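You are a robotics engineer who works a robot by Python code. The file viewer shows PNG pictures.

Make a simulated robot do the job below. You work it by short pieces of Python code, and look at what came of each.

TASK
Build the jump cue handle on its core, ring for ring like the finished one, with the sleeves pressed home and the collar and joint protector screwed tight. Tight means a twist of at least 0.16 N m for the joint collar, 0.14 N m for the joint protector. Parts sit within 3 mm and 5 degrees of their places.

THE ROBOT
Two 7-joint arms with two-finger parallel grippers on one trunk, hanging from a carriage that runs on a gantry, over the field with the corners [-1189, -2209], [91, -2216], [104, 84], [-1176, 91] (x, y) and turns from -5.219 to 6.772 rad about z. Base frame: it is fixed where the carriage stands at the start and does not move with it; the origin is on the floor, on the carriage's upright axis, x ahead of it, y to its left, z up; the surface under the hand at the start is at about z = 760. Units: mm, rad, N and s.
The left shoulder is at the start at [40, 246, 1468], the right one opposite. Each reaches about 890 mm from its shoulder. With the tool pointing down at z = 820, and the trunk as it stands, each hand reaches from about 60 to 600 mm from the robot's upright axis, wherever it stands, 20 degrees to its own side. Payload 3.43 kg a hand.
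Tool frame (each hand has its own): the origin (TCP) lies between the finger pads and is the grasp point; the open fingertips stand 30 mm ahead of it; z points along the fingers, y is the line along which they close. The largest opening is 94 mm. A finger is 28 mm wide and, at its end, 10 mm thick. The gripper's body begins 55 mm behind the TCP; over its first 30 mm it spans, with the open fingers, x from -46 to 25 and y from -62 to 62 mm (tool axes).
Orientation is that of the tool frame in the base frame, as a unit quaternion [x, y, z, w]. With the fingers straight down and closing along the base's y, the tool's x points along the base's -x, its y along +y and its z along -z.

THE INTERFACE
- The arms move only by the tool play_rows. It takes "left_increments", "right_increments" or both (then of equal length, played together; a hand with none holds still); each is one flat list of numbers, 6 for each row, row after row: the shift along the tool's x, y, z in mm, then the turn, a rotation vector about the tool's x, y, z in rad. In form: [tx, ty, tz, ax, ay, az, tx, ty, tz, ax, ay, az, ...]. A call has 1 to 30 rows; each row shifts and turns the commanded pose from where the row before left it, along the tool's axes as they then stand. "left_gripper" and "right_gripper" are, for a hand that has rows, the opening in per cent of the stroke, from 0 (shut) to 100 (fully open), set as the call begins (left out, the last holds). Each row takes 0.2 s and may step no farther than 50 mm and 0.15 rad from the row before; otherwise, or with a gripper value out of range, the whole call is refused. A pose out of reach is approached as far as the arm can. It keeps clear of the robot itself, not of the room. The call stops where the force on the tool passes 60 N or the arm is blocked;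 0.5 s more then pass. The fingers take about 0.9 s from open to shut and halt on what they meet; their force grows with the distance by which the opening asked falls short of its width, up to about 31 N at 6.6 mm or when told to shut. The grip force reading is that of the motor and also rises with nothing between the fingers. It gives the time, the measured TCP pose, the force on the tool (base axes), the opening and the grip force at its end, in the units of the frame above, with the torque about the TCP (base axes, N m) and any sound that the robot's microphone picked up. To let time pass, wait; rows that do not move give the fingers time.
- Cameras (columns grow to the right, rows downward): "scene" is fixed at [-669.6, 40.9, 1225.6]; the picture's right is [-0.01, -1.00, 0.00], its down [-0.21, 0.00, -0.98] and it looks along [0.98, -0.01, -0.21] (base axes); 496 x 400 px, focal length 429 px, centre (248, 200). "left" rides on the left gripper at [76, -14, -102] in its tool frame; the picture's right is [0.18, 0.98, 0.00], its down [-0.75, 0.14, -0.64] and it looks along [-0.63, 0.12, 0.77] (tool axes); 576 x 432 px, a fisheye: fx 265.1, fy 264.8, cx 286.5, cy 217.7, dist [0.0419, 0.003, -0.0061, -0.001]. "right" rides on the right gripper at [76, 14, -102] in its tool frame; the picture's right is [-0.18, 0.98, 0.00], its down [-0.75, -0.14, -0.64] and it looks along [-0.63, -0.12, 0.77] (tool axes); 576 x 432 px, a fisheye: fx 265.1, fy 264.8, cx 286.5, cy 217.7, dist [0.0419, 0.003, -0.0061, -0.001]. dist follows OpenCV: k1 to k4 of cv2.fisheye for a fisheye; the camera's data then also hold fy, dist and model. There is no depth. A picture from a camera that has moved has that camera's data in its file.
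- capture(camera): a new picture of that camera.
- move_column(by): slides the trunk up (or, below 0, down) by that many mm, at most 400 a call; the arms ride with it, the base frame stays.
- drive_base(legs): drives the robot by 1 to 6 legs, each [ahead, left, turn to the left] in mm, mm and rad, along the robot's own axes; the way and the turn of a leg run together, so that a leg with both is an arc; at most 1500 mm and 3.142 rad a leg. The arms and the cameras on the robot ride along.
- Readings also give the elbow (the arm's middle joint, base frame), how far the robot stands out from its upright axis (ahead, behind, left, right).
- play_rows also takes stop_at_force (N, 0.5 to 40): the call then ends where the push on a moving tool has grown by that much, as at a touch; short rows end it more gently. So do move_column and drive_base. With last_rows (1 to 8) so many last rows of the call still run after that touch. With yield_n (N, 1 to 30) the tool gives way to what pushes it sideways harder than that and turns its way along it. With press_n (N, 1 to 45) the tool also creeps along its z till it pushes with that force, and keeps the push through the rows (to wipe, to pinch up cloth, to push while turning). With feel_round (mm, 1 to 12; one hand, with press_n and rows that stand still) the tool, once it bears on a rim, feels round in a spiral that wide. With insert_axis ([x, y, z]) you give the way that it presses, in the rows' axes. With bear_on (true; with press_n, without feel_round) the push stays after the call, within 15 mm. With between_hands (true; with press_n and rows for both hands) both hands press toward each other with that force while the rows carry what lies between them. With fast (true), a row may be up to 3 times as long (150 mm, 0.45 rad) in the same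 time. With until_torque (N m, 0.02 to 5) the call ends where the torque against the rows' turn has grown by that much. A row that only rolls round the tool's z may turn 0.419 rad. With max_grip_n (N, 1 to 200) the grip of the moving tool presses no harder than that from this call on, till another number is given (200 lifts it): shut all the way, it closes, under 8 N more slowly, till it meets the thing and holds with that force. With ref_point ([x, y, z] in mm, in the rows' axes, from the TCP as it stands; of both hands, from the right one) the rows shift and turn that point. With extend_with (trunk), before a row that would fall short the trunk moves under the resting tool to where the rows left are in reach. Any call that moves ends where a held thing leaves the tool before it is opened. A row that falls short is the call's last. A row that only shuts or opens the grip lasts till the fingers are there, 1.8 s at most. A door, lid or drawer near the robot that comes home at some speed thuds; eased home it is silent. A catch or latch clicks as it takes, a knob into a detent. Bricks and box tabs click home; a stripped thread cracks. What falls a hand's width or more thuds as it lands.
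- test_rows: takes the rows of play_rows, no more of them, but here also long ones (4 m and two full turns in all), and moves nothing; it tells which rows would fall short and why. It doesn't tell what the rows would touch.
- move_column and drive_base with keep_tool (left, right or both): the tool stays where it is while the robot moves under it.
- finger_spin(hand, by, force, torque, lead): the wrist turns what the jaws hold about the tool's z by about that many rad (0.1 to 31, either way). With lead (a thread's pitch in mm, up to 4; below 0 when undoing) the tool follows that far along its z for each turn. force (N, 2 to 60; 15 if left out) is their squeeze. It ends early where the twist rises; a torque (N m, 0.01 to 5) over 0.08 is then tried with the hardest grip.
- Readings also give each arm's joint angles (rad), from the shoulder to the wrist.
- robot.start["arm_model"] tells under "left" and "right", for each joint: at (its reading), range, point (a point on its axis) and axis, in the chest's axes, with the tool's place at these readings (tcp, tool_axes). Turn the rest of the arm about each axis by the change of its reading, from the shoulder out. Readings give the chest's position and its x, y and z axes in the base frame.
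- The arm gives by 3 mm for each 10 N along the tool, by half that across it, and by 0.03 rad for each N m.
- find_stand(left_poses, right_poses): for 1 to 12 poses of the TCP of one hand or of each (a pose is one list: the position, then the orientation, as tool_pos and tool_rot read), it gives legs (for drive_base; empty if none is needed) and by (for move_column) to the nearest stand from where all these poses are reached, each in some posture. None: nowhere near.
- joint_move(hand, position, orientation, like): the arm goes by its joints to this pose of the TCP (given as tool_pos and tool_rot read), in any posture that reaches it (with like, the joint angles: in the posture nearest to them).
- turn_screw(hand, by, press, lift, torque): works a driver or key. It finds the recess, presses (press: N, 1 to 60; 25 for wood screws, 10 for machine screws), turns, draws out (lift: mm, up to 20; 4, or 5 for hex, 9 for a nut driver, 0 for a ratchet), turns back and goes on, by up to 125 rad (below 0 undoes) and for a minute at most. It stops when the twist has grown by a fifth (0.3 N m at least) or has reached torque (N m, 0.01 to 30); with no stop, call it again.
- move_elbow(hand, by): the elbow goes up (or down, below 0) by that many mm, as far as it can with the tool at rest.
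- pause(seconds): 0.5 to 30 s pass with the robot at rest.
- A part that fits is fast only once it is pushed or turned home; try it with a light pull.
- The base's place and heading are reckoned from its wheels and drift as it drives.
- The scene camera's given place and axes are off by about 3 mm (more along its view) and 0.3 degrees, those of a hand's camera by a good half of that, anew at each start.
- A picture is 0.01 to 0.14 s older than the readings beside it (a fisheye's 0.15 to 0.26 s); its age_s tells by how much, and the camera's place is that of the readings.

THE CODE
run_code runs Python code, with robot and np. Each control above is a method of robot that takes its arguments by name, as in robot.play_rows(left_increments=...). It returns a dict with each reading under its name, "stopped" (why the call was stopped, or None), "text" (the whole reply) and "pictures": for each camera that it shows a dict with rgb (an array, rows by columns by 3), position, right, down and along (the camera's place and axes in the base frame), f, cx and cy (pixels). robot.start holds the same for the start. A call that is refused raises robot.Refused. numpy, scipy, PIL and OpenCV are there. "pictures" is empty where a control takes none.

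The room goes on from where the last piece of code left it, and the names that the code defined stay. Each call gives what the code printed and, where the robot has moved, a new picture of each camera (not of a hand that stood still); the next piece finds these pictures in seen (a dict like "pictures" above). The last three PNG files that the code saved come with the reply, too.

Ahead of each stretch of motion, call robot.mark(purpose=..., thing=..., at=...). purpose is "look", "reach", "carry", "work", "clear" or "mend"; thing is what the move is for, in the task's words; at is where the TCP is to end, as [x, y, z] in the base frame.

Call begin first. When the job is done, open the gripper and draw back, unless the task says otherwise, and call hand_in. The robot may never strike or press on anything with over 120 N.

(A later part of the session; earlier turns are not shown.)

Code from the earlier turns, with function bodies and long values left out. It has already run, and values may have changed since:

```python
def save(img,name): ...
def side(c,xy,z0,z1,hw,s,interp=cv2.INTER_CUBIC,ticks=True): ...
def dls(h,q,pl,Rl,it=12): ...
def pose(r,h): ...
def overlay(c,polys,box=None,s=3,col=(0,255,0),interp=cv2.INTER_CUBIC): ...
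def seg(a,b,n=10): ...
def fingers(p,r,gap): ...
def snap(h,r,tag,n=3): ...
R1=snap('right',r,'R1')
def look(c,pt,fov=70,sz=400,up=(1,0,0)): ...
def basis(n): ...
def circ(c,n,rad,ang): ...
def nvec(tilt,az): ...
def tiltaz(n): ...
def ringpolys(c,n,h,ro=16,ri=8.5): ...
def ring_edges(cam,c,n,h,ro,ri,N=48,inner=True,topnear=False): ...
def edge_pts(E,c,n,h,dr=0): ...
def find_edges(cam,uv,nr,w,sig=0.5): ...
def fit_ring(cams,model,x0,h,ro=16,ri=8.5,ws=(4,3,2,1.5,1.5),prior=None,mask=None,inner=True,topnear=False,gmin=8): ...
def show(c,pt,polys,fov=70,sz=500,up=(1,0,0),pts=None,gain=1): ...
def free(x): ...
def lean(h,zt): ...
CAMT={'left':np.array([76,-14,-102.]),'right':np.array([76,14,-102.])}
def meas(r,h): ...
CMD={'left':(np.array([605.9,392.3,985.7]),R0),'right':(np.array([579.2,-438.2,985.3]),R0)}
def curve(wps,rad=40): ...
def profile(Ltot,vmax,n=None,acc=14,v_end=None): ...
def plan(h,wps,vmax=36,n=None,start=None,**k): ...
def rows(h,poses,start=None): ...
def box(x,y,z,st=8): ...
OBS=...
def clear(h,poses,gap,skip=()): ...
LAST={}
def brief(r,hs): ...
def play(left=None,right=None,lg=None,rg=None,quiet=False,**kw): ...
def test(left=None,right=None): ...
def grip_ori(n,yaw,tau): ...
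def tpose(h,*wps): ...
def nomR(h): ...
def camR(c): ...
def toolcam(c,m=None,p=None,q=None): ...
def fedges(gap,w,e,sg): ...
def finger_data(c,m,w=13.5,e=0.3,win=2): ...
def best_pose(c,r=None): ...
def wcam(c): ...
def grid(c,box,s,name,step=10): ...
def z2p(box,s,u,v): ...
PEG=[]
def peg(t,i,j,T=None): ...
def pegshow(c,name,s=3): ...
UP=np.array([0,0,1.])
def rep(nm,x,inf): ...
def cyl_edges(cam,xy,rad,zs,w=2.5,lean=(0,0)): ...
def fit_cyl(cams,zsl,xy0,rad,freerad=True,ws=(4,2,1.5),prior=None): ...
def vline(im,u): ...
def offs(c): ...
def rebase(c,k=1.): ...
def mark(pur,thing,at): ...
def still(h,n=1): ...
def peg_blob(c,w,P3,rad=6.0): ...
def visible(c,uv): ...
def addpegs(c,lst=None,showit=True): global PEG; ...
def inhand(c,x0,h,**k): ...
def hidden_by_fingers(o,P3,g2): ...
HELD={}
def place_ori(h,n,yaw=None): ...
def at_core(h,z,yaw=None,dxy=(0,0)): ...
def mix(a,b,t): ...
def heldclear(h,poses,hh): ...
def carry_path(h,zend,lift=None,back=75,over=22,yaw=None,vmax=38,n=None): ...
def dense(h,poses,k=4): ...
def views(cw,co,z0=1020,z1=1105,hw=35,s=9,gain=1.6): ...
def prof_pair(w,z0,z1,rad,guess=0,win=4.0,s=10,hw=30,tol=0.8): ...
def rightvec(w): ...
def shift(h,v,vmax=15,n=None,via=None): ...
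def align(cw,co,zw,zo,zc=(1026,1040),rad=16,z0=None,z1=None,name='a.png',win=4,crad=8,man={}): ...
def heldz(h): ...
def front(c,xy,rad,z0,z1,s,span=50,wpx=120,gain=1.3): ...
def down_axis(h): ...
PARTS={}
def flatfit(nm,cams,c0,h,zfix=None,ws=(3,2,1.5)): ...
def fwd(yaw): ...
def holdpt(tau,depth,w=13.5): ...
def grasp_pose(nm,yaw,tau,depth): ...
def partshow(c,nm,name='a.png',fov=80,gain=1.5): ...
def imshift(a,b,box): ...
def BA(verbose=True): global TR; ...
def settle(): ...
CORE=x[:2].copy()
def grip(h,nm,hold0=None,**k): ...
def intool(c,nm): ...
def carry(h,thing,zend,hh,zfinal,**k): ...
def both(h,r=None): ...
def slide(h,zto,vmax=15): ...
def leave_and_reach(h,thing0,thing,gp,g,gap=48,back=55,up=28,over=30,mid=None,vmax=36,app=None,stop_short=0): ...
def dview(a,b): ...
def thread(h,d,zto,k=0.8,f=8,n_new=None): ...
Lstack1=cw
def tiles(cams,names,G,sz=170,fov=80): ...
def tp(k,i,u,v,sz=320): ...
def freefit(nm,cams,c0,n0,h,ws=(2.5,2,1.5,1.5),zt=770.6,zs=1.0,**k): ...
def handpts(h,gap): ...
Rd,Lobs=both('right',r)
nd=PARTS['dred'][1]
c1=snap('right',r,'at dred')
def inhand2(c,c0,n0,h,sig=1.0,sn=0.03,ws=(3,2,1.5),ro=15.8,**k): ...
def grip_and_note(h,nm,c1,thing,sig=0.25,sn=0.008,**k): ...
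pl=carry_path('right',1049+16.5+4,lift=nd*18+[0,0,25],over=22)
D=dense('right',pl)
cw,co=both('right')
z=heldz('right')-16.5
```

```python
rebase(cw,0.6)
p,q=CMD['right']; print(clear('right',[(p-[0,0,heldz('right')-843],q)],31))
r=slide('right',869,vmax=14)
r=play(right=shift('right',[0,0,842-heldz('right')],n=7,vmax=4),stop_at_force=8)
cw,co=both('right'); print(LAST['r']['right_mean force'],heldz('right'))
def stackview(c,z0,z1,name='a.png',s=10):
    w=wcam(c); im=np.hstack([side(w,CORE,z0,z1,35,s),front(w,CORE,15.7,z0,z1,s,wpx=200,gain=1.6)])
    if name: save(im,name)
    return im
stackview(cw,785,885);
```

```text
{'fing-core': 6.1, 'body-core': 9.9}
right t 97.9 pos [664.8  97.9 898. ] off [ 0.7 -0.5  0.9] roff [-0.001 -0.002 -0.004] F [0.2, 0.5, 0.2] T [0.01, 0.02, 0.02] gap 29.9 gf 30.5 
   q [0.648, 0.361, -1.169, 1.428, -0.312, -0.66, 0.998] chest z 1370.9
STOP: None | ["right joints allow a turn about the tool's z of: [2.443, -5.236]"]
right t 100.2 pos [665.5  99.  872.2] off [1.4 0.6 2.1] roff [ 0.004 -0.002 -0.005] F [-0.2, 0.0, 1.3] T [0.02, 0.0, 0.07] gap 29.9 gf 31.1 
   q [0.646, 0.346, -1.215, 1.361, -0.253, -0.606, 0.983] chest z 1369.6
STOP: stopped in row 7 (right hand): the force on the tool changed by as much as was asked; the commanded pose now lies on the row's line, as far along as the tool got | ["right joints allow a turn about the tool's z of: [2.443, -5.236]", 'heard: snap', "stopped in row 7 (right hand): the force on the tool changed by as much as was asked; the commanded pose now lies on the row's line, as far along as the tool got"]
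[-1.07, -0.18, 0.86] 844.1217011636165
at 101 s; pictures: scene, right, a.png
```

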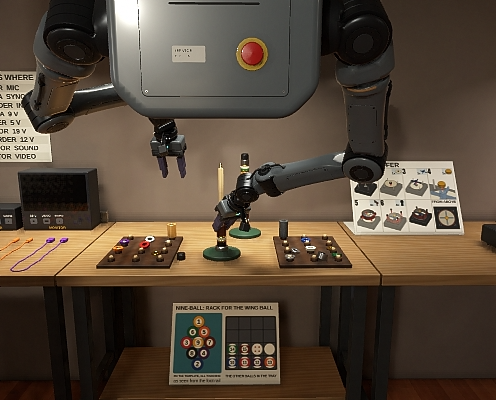

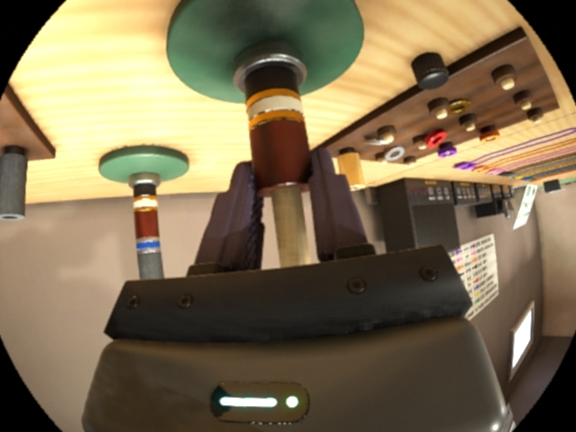

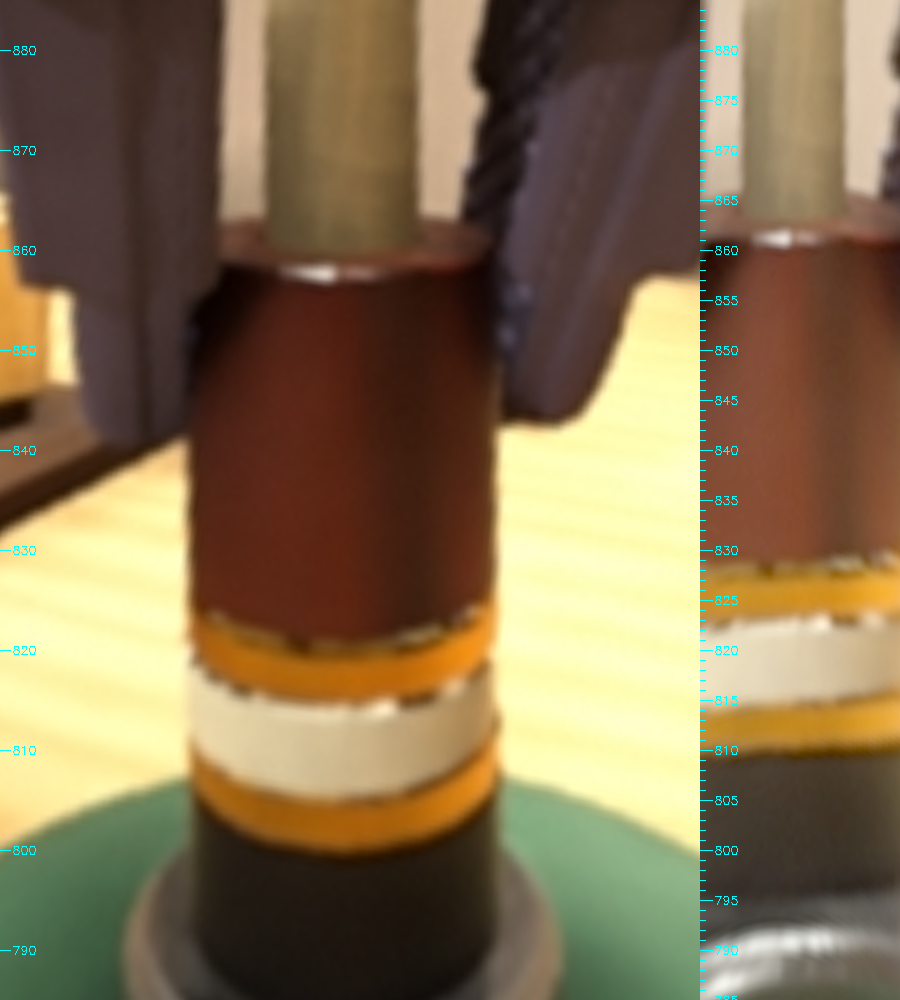

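```python
x,inf=fit_ring([wcam(R1)],lambda x:(x[:3],UP),[*peg(1,0,2)[:2],783.3],4.8,ro=15.8,ri=8.3,ws=(2,1.5),prior=lambda x:np.repeat((x[2]-783.3)/.2,4)); rep('silverP',x,inf); print(peg(1,0,2)); PARTS['silverP']=(x.copy(),UP,4.8)
i0=partshow(R1,'silverP',None)
gp,g=grasp_pose('silverP',35,45,6.5)
print(clear('right',[(gp,g)],48), g.apply(CAMT['right'])+gp)
OBS['collar']=(597,-208,20,760,797)
rebase(cw,1.0)
c1=leave_and_reach('right','dark red sleeve','silver ring',gp,g,up=10)
save(np.hstack([i0,partshow(c1,'silverP',None)]),'a.png'); print(holdpt(45,6.5))
```

```text
silverP [ 592.14 -107.47  783.29] sd [0.16 0.29 0.1 ] rms 0.72 72
[ 591.4567 -108.9653  786.8142]
silverP in tool [-11.9 330.1 202.3] [-0.  0. -1.]
{'fing-z': 776.8, 'body-z': 828.8, 'cam-z': 801.9} [ 471.4491 -174.8838  825.9368]
11 {'fing-z': 776.8, 'fing-core': 14.8, 'fing-collar': 30.7, 'body-z': 828.8, 'body-core': 12.2, 'body-collar': 32.6, 'cam-z': 801.9}
every row is in reach
right t 104.5 pos [ 582.8 -114.   809. ] off [0.2 0.2 1.4] roff [ 0.     0.001 -0.002] F [0.3, -0.4, -0.6] T [0.0, 0.01, -0.02] gap 48.0 gf 0.1 
   q [0.426, 0.829, -1.218, 1.56, -0.105, -0.29, 0.93] chest z 1369.5
silverP in tool [10.2  0.5 27. ] [-0.707  0.001 -0.708]
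[ 8.9038  0.     25.4038]
at 105 s; pictures: scene, right, a.png
```

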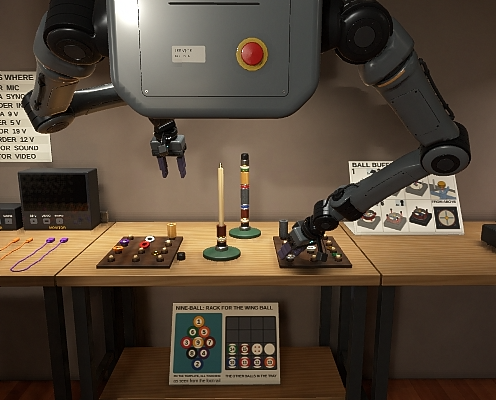

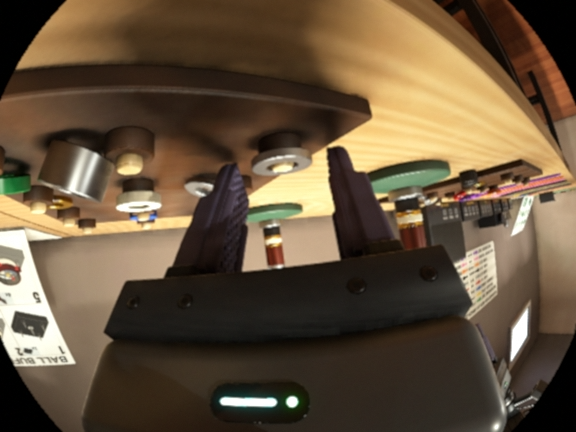

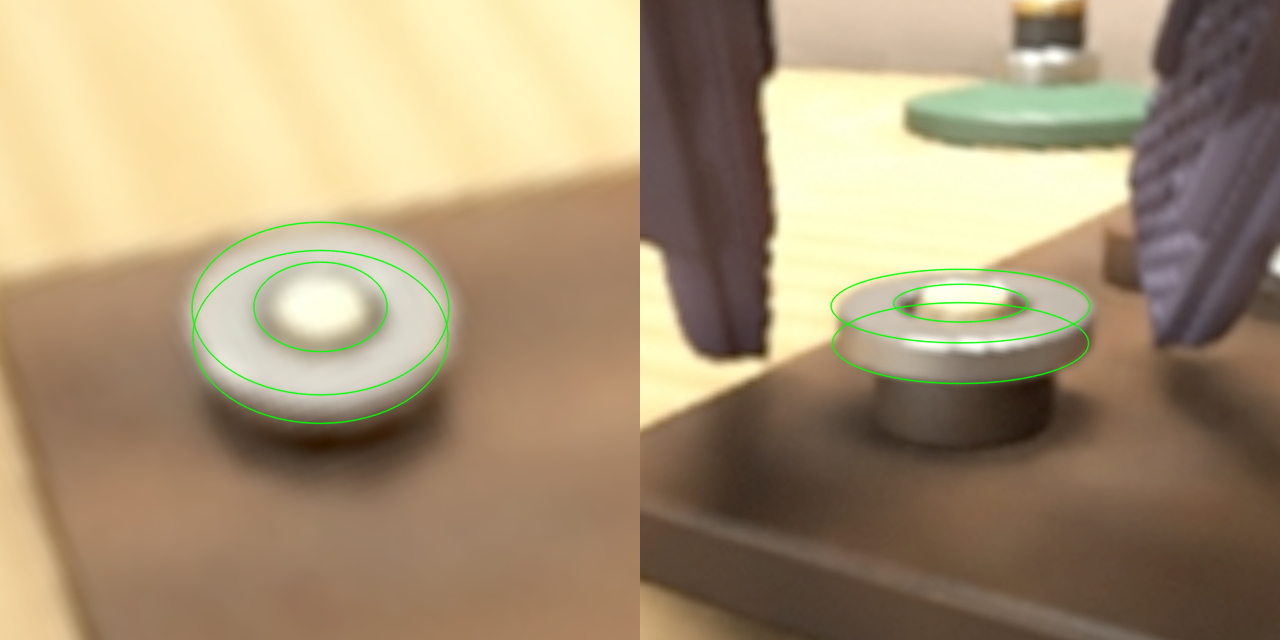

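```python
Rat_silverP=c1
rebase(c1,0.7)
play(right=shift('right',[0,0,-2.0],n=1),quiet=True); r=settle(); c1=snap('right',r,'at silverP')
PARTS['silverP']=(np.array([592.0,-108.2,783.3]),UP,4.8)
cg=grip_and_note('right','silverP',c1,'silver ring')
cw,co=carry('right','silver ring',1057,5,870,over=30)
d=align(cw,co,(1055.5,1058.5),(1054,1057),rad=15.7)
```

```text
gap 29.7 31.0 [0.5, -0.4, 0.1]
in hand [ 9.  -0.3 24.1] tau 45.2 side -0.1 prior [ 8.8  0.2 24.1] 45.0 rms 0.14
15 {'fing-z': 778.5, 'fing-core': 7.1, 'fing-collar': 38.1, 'body-collar': 34.1, 'cam-z': 803.7} held-core 15.2
every row is in reach
right t 110.4 pos [ 664.    99.7 1078.9] off [-1.5  1.5 -1.5] roff [-0.006  0.    -0.   ] F [0.5, 0.6, -0.8] T [0.01, 0.0, 0.01] gap 29.7 gf 30.7 
   q [0.941, 0.424, -1.08, 1.747, -0.922, -0.813, 1.595] chest z 1370.1
right core -0.85 r7.85 s20 | part -0.90 r15.80 s59
left core -0.30 r8.00 s29 | part -3.75 r16.05 s21
part minus core [3.07 1.68] per view [-0.05 -3.45]
at 110 s; pictures: scene, right, b.png, a.png
```

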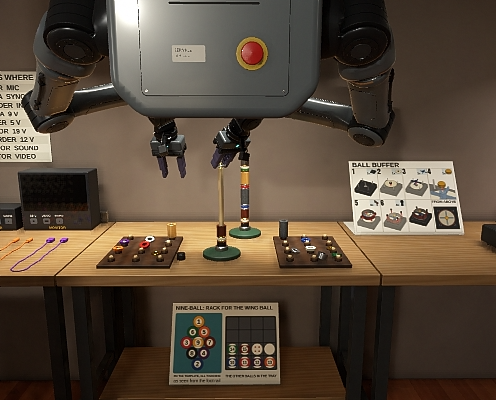

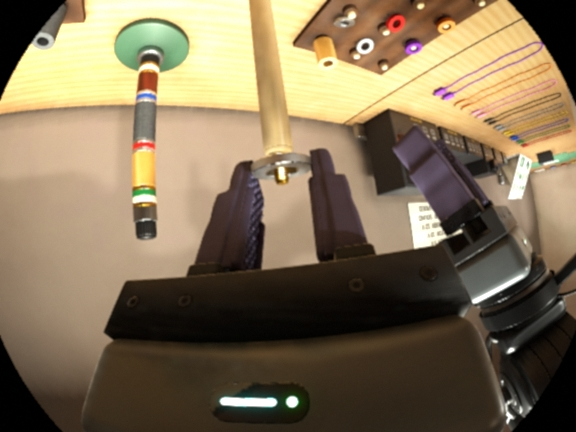

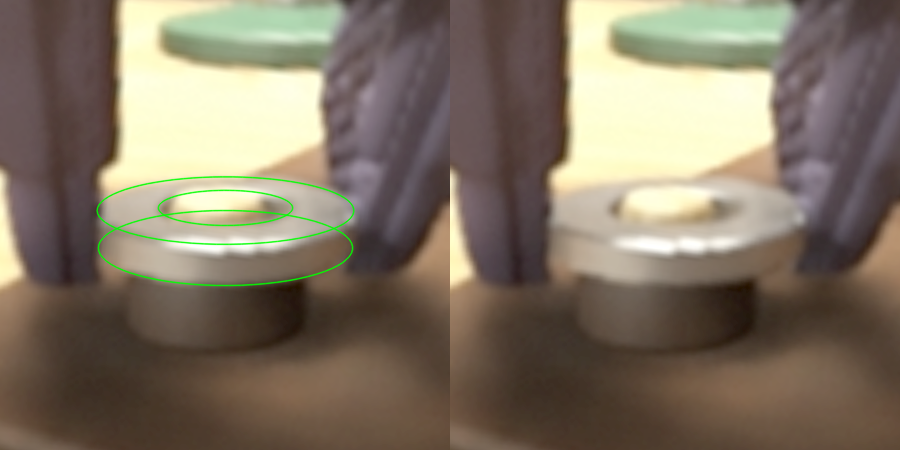

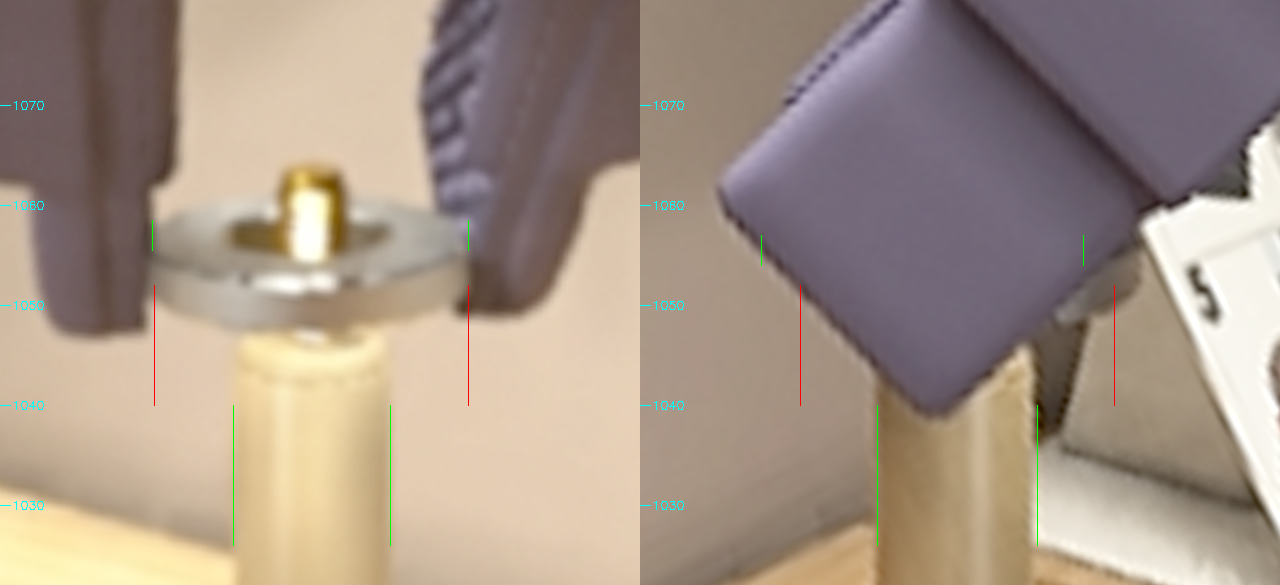

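```python
r=thread('right',dview(-0.05,2.6),1036,k=0.9)
if r['stopped']:
    cw,co=both('right'); z=heldz('right'); print(LAST['r']['right_mean force'],z); d=align(cw,co,(z-1.5,z+1.5),(z-3,z),zc=(1016,1030),rad=15.7)
else:
    cw=snap('right',r,'threaded',1); CMD['right']=(CMD['right'][0]+[0,0,0.6*(best_pose(cw)[0]-CMD['right'][0])[2]],CMD['right'][1])
    r=slide('right',861.5+2+7.5); cw,co=both('right'); stackview(cw,810,900)
    for yaw in (0,10,20,35):
        gp,g=grasp_pose('blue',yaw,45,3.6); print(yaw,gp,g.apply(CAMT['right'])+gp,clear('right',[(gp,g)],46))
```

```text
right t 112.0 pos [ 666.7   99.9 1058.4] off [-0.9  0.6 -1. ] roff [-0.003  0.001 -0.001] F [0.0, 0.5, -0.5] T [0.0, -0.03, 0.02] gap 29.7 gf 30.8 
   q [0.916, 0.429, -1.11, 1.719, -0.833, -0.803, 1.524] chest z 1370.1
STOP: None | ["right joints allow a turn about the tool's z of: [2.793, -5.411]"]
right t 114.8 pos [666.   98.7 894.1] off [-1.6 -0.6 -0.3] roff [-0.003  0.001 -0.001] F [0.6, 2.5, 0.0] T [0.02, -0.03, 0.0] gap 29.7 gf 31.1 
   q [0.784, 0.386, -1.372, 1.415, -0.281, -0.614, 1.171] chest z 1370.3
STOP: None | ["right joints allow a turn about the tool's z of: [2.967, -5.236]"]
0 [ 775.3823 -185.795   803.461 ] [ 650.0277 -171.5067  824.8636] {'fing-z': 772.0, 'fing-grey': 29.9, 'body-z': 825.2, 'cam-z': 800.7, 'cam-collar': 26.6}
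10 [ 775.5599 -187.8209  803.4858] [ 649.6907 -195.5991  825.2215] {'fing-z': 772.1, 'fing-grey': 28.7, 'body-z': 825.7, 'cam-z': 801.1, 'cam-collar': 24.2}
20 [ 776.0864 -189.7852  803.5008] [ 653.5414 -219.3855  825.4675] {'fing-z': 772.3, 'fing-grey': 29.6, 'body-z': 826.0, 'cam-z': 801.5, 'cam-collar': 22.4}
35 [ 777.4928 -192.4868  803.5039] [ 666.8797 -252.9185  825.6113] {'fing-z': 772.3, 'fing-grey': 34.4, 'body-z': 826.2, 'cam-z': 801.7, 'cam-collar': 43.7}
at 115 s; pictures: scene, right, a.png
```

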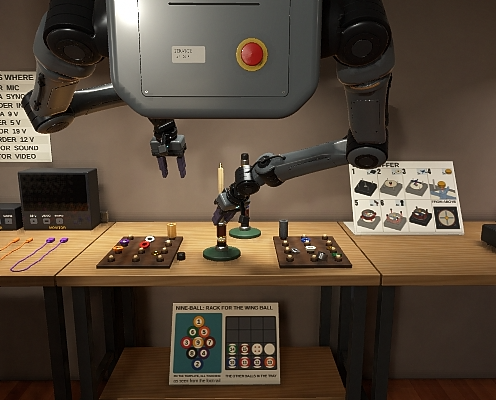

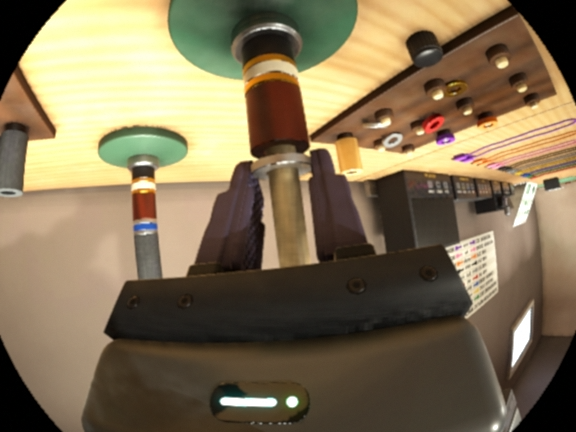

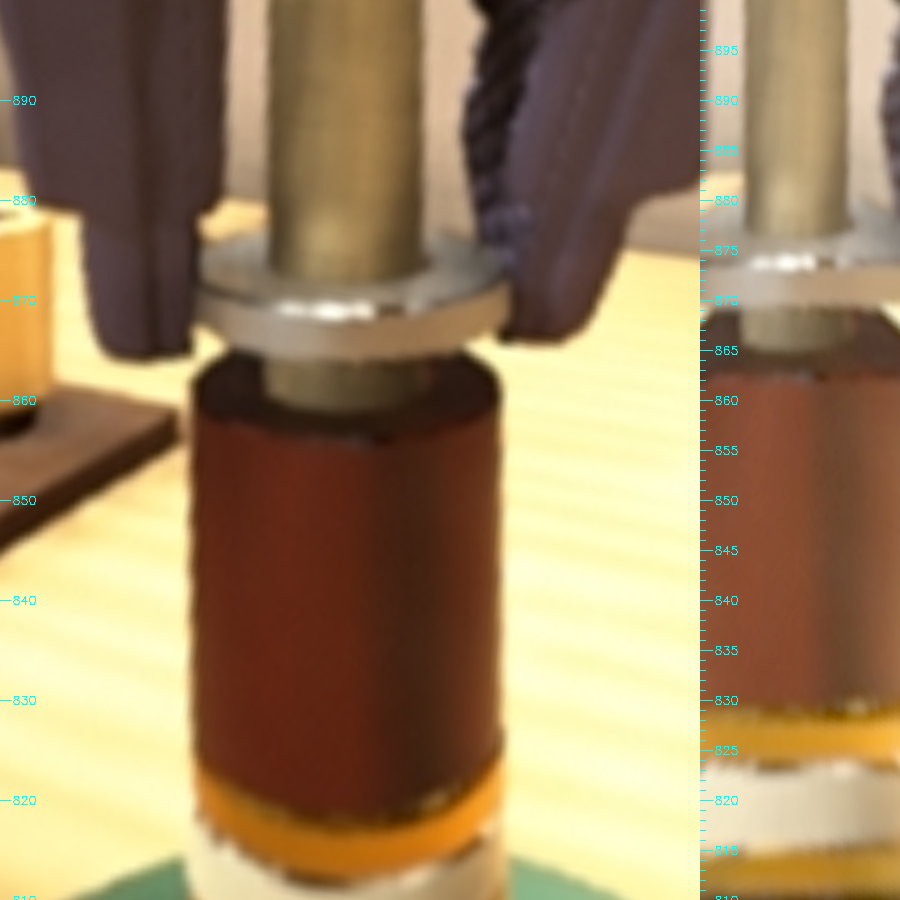

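```python
ZT=771.0
PARTS['blue']=(np.array([786.2,-186.2,ZT+4.2]),UP,8.4)
gp,g=grasp_pose('blue',20,45,3.2)
rebase(cw,0.6)
p,q=CMD['right']
c1=leave_and_reach('right','silver ring','blue ring',gp,g,gap=46,up=8,stop_short=10,over=35,mid=[(np.array([700,-110,880.]),mix(q,g,.5),60)])
t=addpegs(c1,[(1,2,1),(1,2,2),(1,2,0),(1,3,1),(1,3,0),(1,1,1)]); save(t,'b.png'); partshow(c1,'blue');
```

```text
14 {'fing-z': 782.0, 'fing-core': 14.5, 'fing-grey': 28.0, 'body-core': 10.3, 'cam-z': 807.1, 'cam-collar': 25.2}
every row is in reach
right t 119.8 pos [ 776.8 -188.9  813.8] off [1.6 1.3 1. ] roff [ 0.002 -0.001  0.004] F [-0.1, -1.0, -0.7] T [0.01, 0.03, 0.0] gap 45.8 gf 0.0 
   q [0.785, 0.511, -1.274, 0.806, -0.234, -0.075, 1.124] chest z 1370.6
blue in tool [20.2 -0.8 34.1] [-0.708  0.002 -0.706]
at 120 s; pictures: scene, right, b.png, a.png
```

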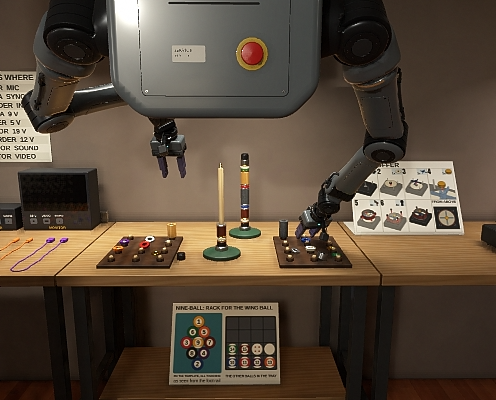

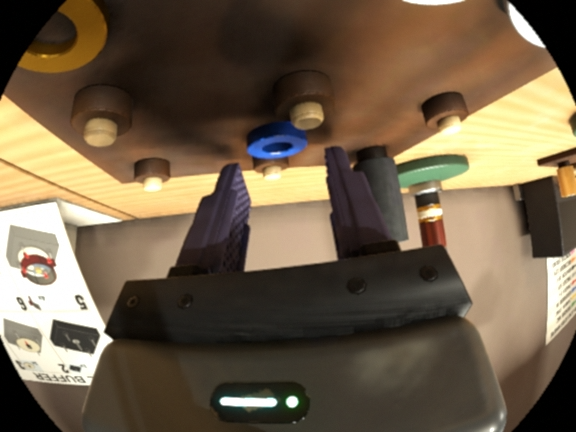

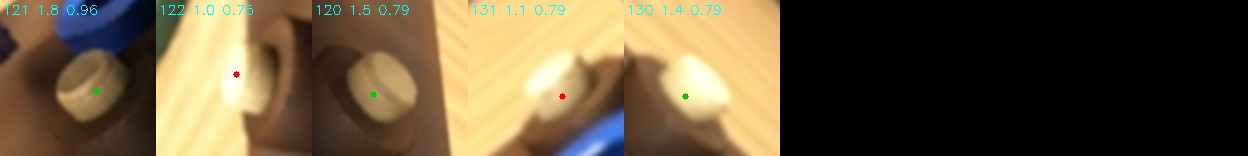

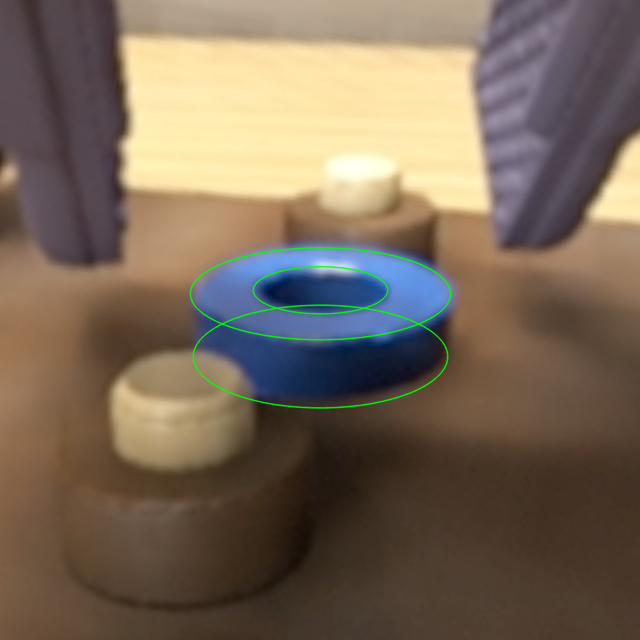

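```python
PEG[:]=[o for o in PEG if o[0] is not c1]; Rat_blue=c1
PARTS['blue']=(np.array([786.3,-186.5,ZT+4.4]),UP,8.4); gp,g=grasp_pose('blue',20,45,3.4)
rebase(c1,0.7)
r=play(right=plan('right',[(gp,g)],n=3),stop_at_force=4); r=settle(); c1=snap('right',r,'at blue'); print(r['right_mean force'])
partshow(c1,'blue'); print(holdpt(45,3.4))
```

```text
right t 120.7 pos [ 775.6 -189.6  803.8] off [0.3 0.9 1. ] roff [ 0.002 -0.001  0.004] F [0.0, 0.3, 0.6] T [0.0, 0.01, 0.01] gap 45.8 gf 0.1 
   q [0.78, 0.485, -1.276, 0.752, -0.22, -0.045, 1.112] chest z 1370.6
STOP: None | ["right joints allow a turn about the tool's z of: [5.934, -5.061]"]
[-0.51, 0.28, -0.01]
blue in tool [11.2  0.2 28.2] [-0.707  0.002 -0.707]
[11.0958  0.     27.5958]
at 121 s; pictures: scene, right, a.png
```

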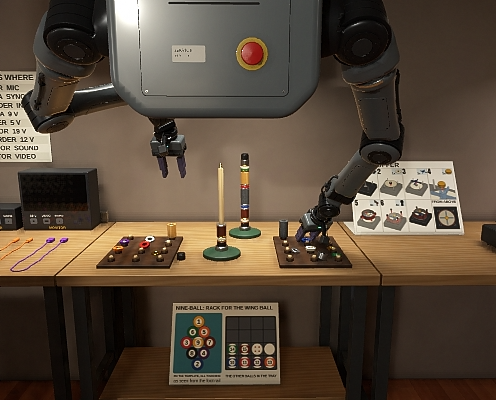

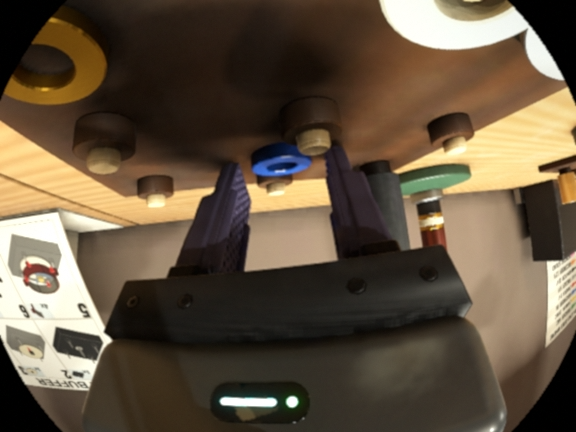

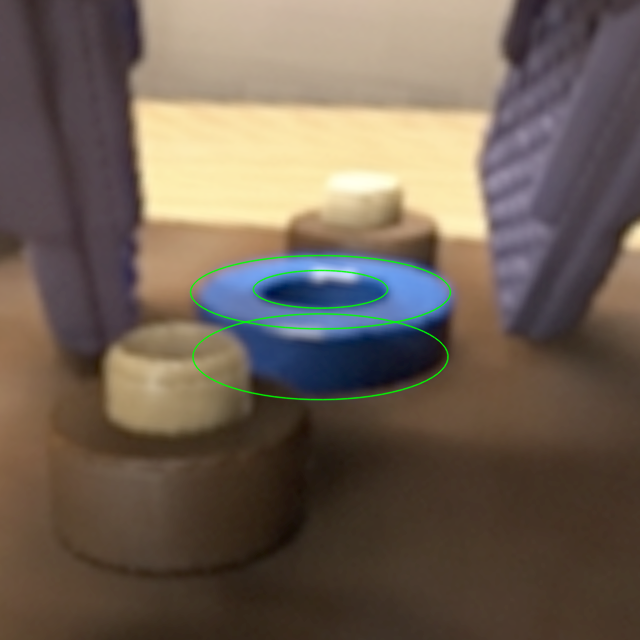

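```python
Rat_blue2=c1
cg=grip_and_note('right','blue',c1,'blue ring',sig=0.4,sn=0.015,topnear=True)
cw,co=carry('right','blue ring',1059,8.4,872,over=30)
d=align(cw,co,(1056,1061),(1055,1059),rad=15.7)
```

```text
gap 30.9 30.6 [0.1, 0.2, 1.1]
in hand [11.1 -0.3 28.6] tau 44.4 side -0.2 prior [11.2  0.2 28.2] 45.0 rms 0.18
17 {'fing-z': 774.7, 'fing-core': 7.1, 'fing-grey': 28.5, 'body-z': 826.6, 'cam-z': 799.8, 'cam-collar': 20.3} held-core 15.2
every row is in reach
right t 126.3 pos [ 664.4   98.8 1086.2] off [ 0.   1.3 -1. ] roff [-0.002 -0.006 -0.004] F [0.8, 0.1, -0.9] T [-0.02, -0.01, 0.03] gap 30.9 gf 31.2 
   q [1.072, 0.45, -1.213, 1.754, -0.922, -0.75, 1.724] chest z 1369.2
right core 0.00 r7.80 s30 | part -0.55 r16.05 s31
left core -0.75 r7.75 s34 | part 0.55 r15.75 s72
part minus core [-1.51 -0.19] per view [-0.55  1.3 ]
at 126 s; pictures: scene, right, b.png, a.png
```

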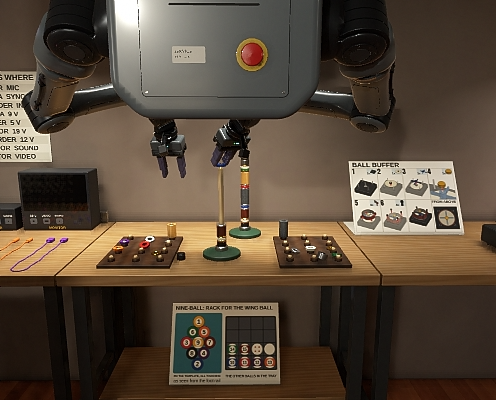

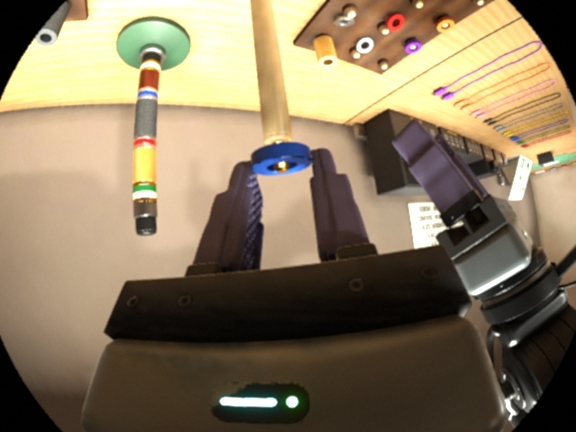

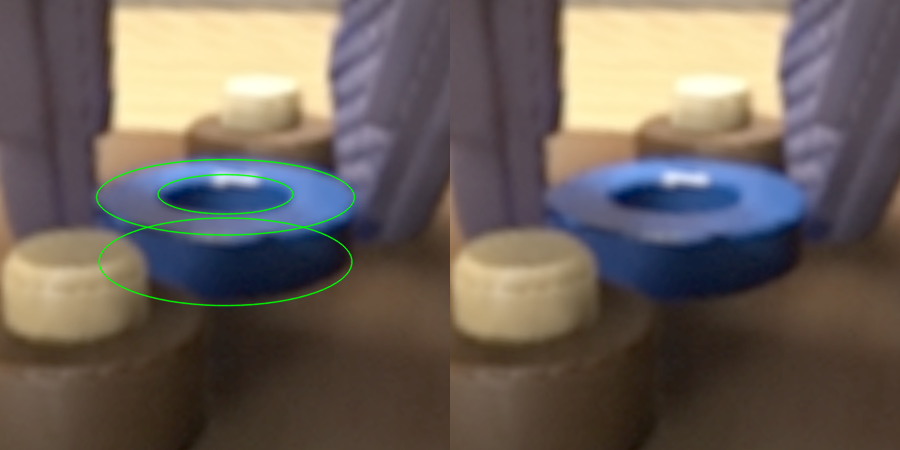

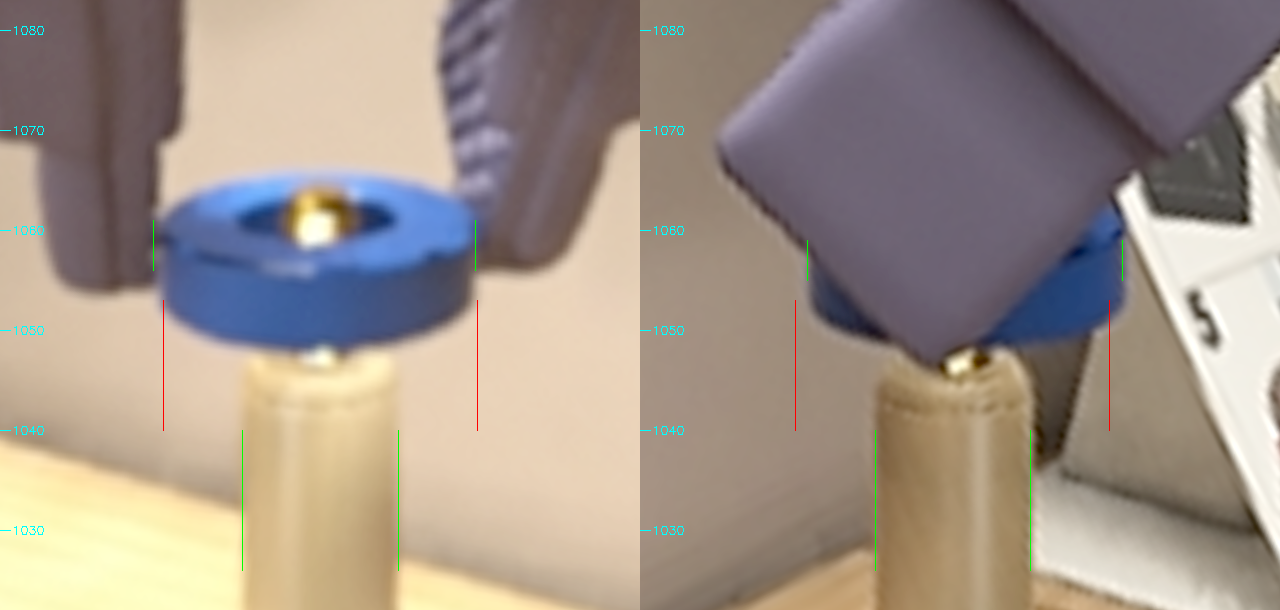

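```python
def after_thread(h,r,zto,z0,z1):
    if r['stopped']:
        cw,co=both(h); z=heldz(h); print(LAST['r'][h+'_mean force'],z); align(cw,co,(z-1.5,z+1.5),(z-3,z),zc=(1016,1030),rad=15.7); return False,cw,co
    cw=snap(h,r,'threaded',1); CMD[h]=(CMD[h][0]+[0,0,0.6*(best_pose(cw)[0]-CMD[h][0])[2]],CMD[h][1])
    slide(h,zto); cw,co=both(h); stackview(cw,z0,z1); return True,cw,co
r=thread('right',dview(-0.35,1.4),1035,k=0.9)
ok,cw,co=after_thread('right',r,866.5+4.2+3.5,815,900)
c,n,h=PARTS['silverR']; cams=[wcam(c_) for c_ in (R1,Rd,Lstack1,Rat_silverP)]
freefit('silverR',cams[:2],c,n,4.8,zs=2); print(np.degrees(np.arctan2(*(PARTS['silverR'][0]-peg(1,1,2))[1::-1])))
save(tiles(cams+[wcam(Lobs)],['silverR'],PARTS,sz=300,fov=70).reshape(5,300,300,3).transpose(1,0,2,3).reshape(300,1500,3),'b.png')
for yaw in (-100,-85,-70):
    gp,g=grasp_pose('silverR',yaw,45,5.5); p,q=CMD['right']
    wp=[(p-fwd(35)*55+[0,0,8],q,30),(gp+[-10,20,75],mix(q,g,.85),40),(gp+[0,0,25],g,20),(gp,g)]
    pl=plan('right',wp); print(yaw,len(pl),clear('right',dense('right',pl),46),test(right=pl))
```

```text
right t 128.0 pos [ 665.5  100.5 1061.1] off [-0.2  2.7 -2.1] roff [-0.002 -0.006 -0.004] F [-0.7, 0.6, -0.2] T [-0.01, 0.0, 0.03] gap 30.9 gf 31.5 
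   q [1.049, 0.457, -1.262, 1.726, -0.82, -0.744, 1.658] chest z 1370.1
STOP: None | ["right joints allow a turn about the tool's z of: [2.793, -5.585]"]
right t 130.8 pos [666.7  99.1 902.1] off [ 1.   1.3 -0.3] roff [ 0.003 -0.001  0.003] F [-4.3, 3.3, 2.0] T [0.12, 0.1, 0.02] gap 30.9 gf 31.2 
   q [0.888, 0.401, -1.496, 1.435, -0.3, -0.6, 1.312] chest z 1370.5
STOP: None | ["right joints allow a turn about the tool's z of: [3.142, -5.236]"]
silverR [ 664.7 -134.4  779.3] [ 18.6 -96.1] low 772.0 rms 0.58 [0.076 0.283 0.16  0.012 0.009]
-93.36440588496144
-100 24 {'fing-z': 773.4, 'fing-core': 14.9, 'body-core': 10.9} every row is in reach
-85 22 {'fing-z': 772.1, 'fing-core': 14.9, 'fing-collar': 41.4, 'body-core': 10.9} every row is in reach
-70 20 {'fing-z': 769.6, 'fing-core': 14.9, 'fing-collar': 39.5, 'body-core': 10.9} every row is in reach
at 131 s; pictures: scene, right, a.png, b.png
```

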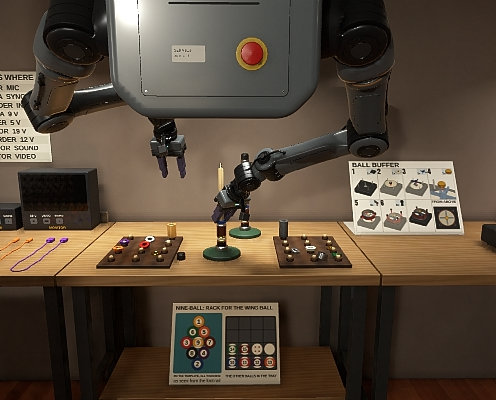

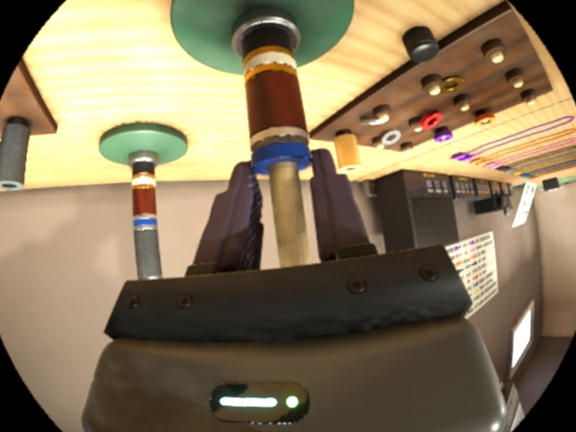

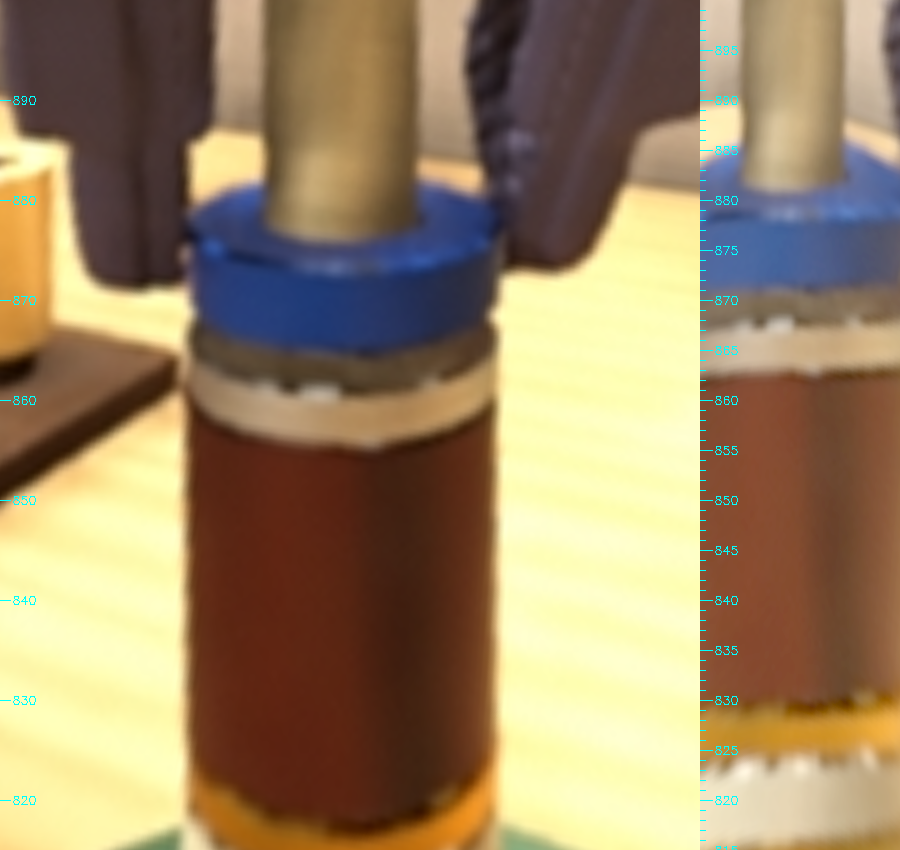

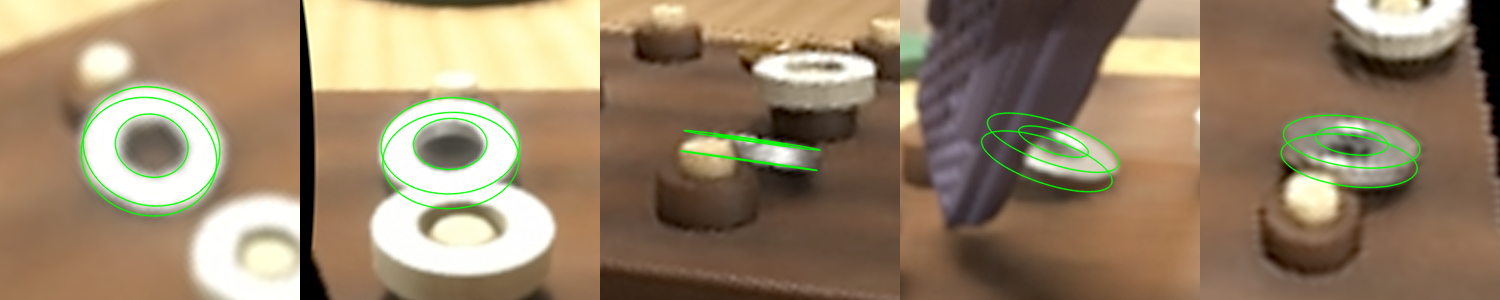

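```python
PARTS['silverR']=(np.array([664.7,-134.4,778.9]),nvec(19.2,-94),4.8); nS=PARTS['silverR'][1]
gp,g=grasp_pose('silverR',-94,45,5.3); rebase(cw,0.5); p,q=CMD['right']
c1=leave_and_reach('right','blue ring','silver ring',gp,g,gap=46,up=8,stop_short=14,over=18,app=nS,mid=[(gp+[-10,15,85],mix(q,g,.85),40)],vmax=38)
partshow(c1,'silverR');
```

```text
22 {'fing-z': 787.1, 'fing-core': 14.5, 'fing-collar': 38.4, 'body-core': 10.6}
every row is in reach
right t 138.6 pos [ 665.7 -136.4  819.5] off [ 1.1 -0.  -0.5] roff [-0.008 -0.002  0.001] F [0.3, -0.2, -0.2] T [0.02, -0.01, 0.03] gap 45.8 gf 0.0 
   q [0.588, 0.084, -0.625, 0.855, 0.031, -1.555, 2.068] chest z 1370.2
silverR in tool [20.3 -1.5 36.1] [-0.712  0.002 -0.702]
at 139 s; pictures: scene, right, a.png
```

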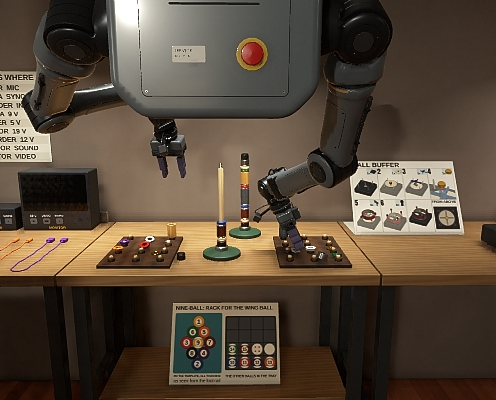

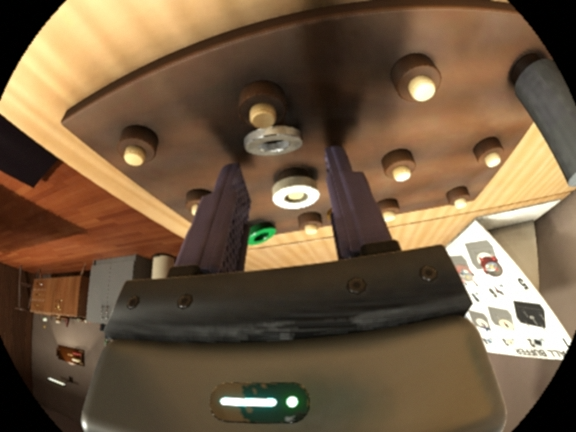

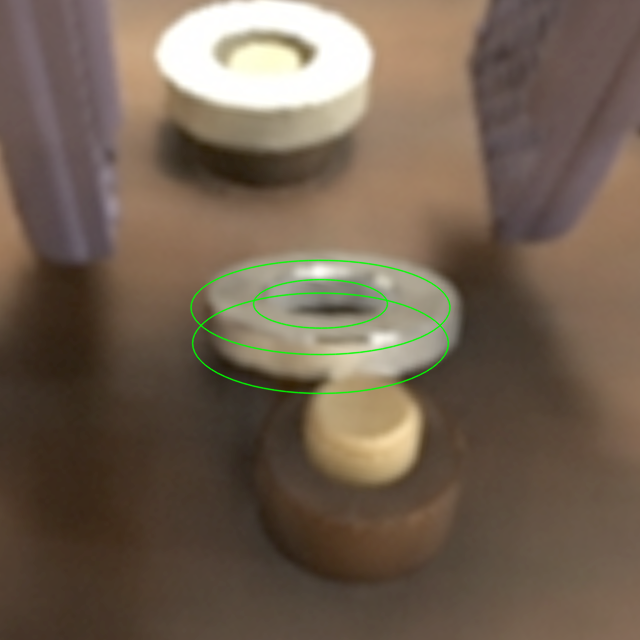

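```python
Rat_sR=c1
save(addpegs(c1),'b.png'); BA()
cams=[wcam(c_) for c_ in (R1,Rd,c1,Lobs)]
c,n,h=PARTS['silverR']; freefit('silverR',cams,c+[-1,0,0.8],n,4.8,zs=2,ws=(2,1.5,1.5))
save(tiles(cams,['silverR'],PARTS,sz=400,fov=60).reshape(4,400,400,3).transpose(1,0,2,3).reshape(400,1600,3),'a.png'); print(intool(c1,'silverR'))
```

```text
{'left': array([ 0.012 , -1.126 , -0.9646, -0.0023,  0.0019,  0.0023]), 'right': array([-0.8539,  0.6293,  4.5749,  0.0002, -0.0013, -0.0026])} [ 592.4192  290.3189   -0.0086  590.4189 -258.6724   -0.0035  786.8137   74.6443]
L1 8 rms 0.31 [-0.408 -0.416 -0.67  -0.001  0.001 -0.001]
hover cap 7 rms 0.21 [ 0.343 -0.428 -1.485 -0.    -0.002  0.   ]
R1 8 rms 0.17 [ 0.463  0.672  0.084 -0.    -0.001 -0.001]
cap gripped 5 rms 0.41 [ 0.157 -0.002 -0.36  -0.    -0.    -0.   ]
at brassA 2 2 rms 0.13 [ 0.202 -0.082 -0.201 -0.    -0.     0.   ]
obs 11 rms 0.18 [-0.541  0.006  0.53   0.     0.     0.   ]
obs 9 rms 0.18 [-0.23  -0.428  0.411 -0.     0.    -0.001]
work 4 rms 0.21 [-0.217 -0.069  0.116  0.    -0.    -0.   ]
obs 12 rms 0.17 [-0.267 -0.089 -0.545  0.     0.     0.   ]
at silver ring 6 rms 1.44 [ 1.146  0.875  0.368 -0.     0.     0.001]
silverR [ 664.1 -135.1  779.3] [ 19.3 -97.4] low 771.9 rms 0.44 [0.049 0.059 0.044 0.005 0.004]
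(array([18.7882, -3.1989, 36.7788]), array([-0.7135, -0.0188, -0.7004]), 4.8)
at 139 s; pictures: b.png, a.png
```

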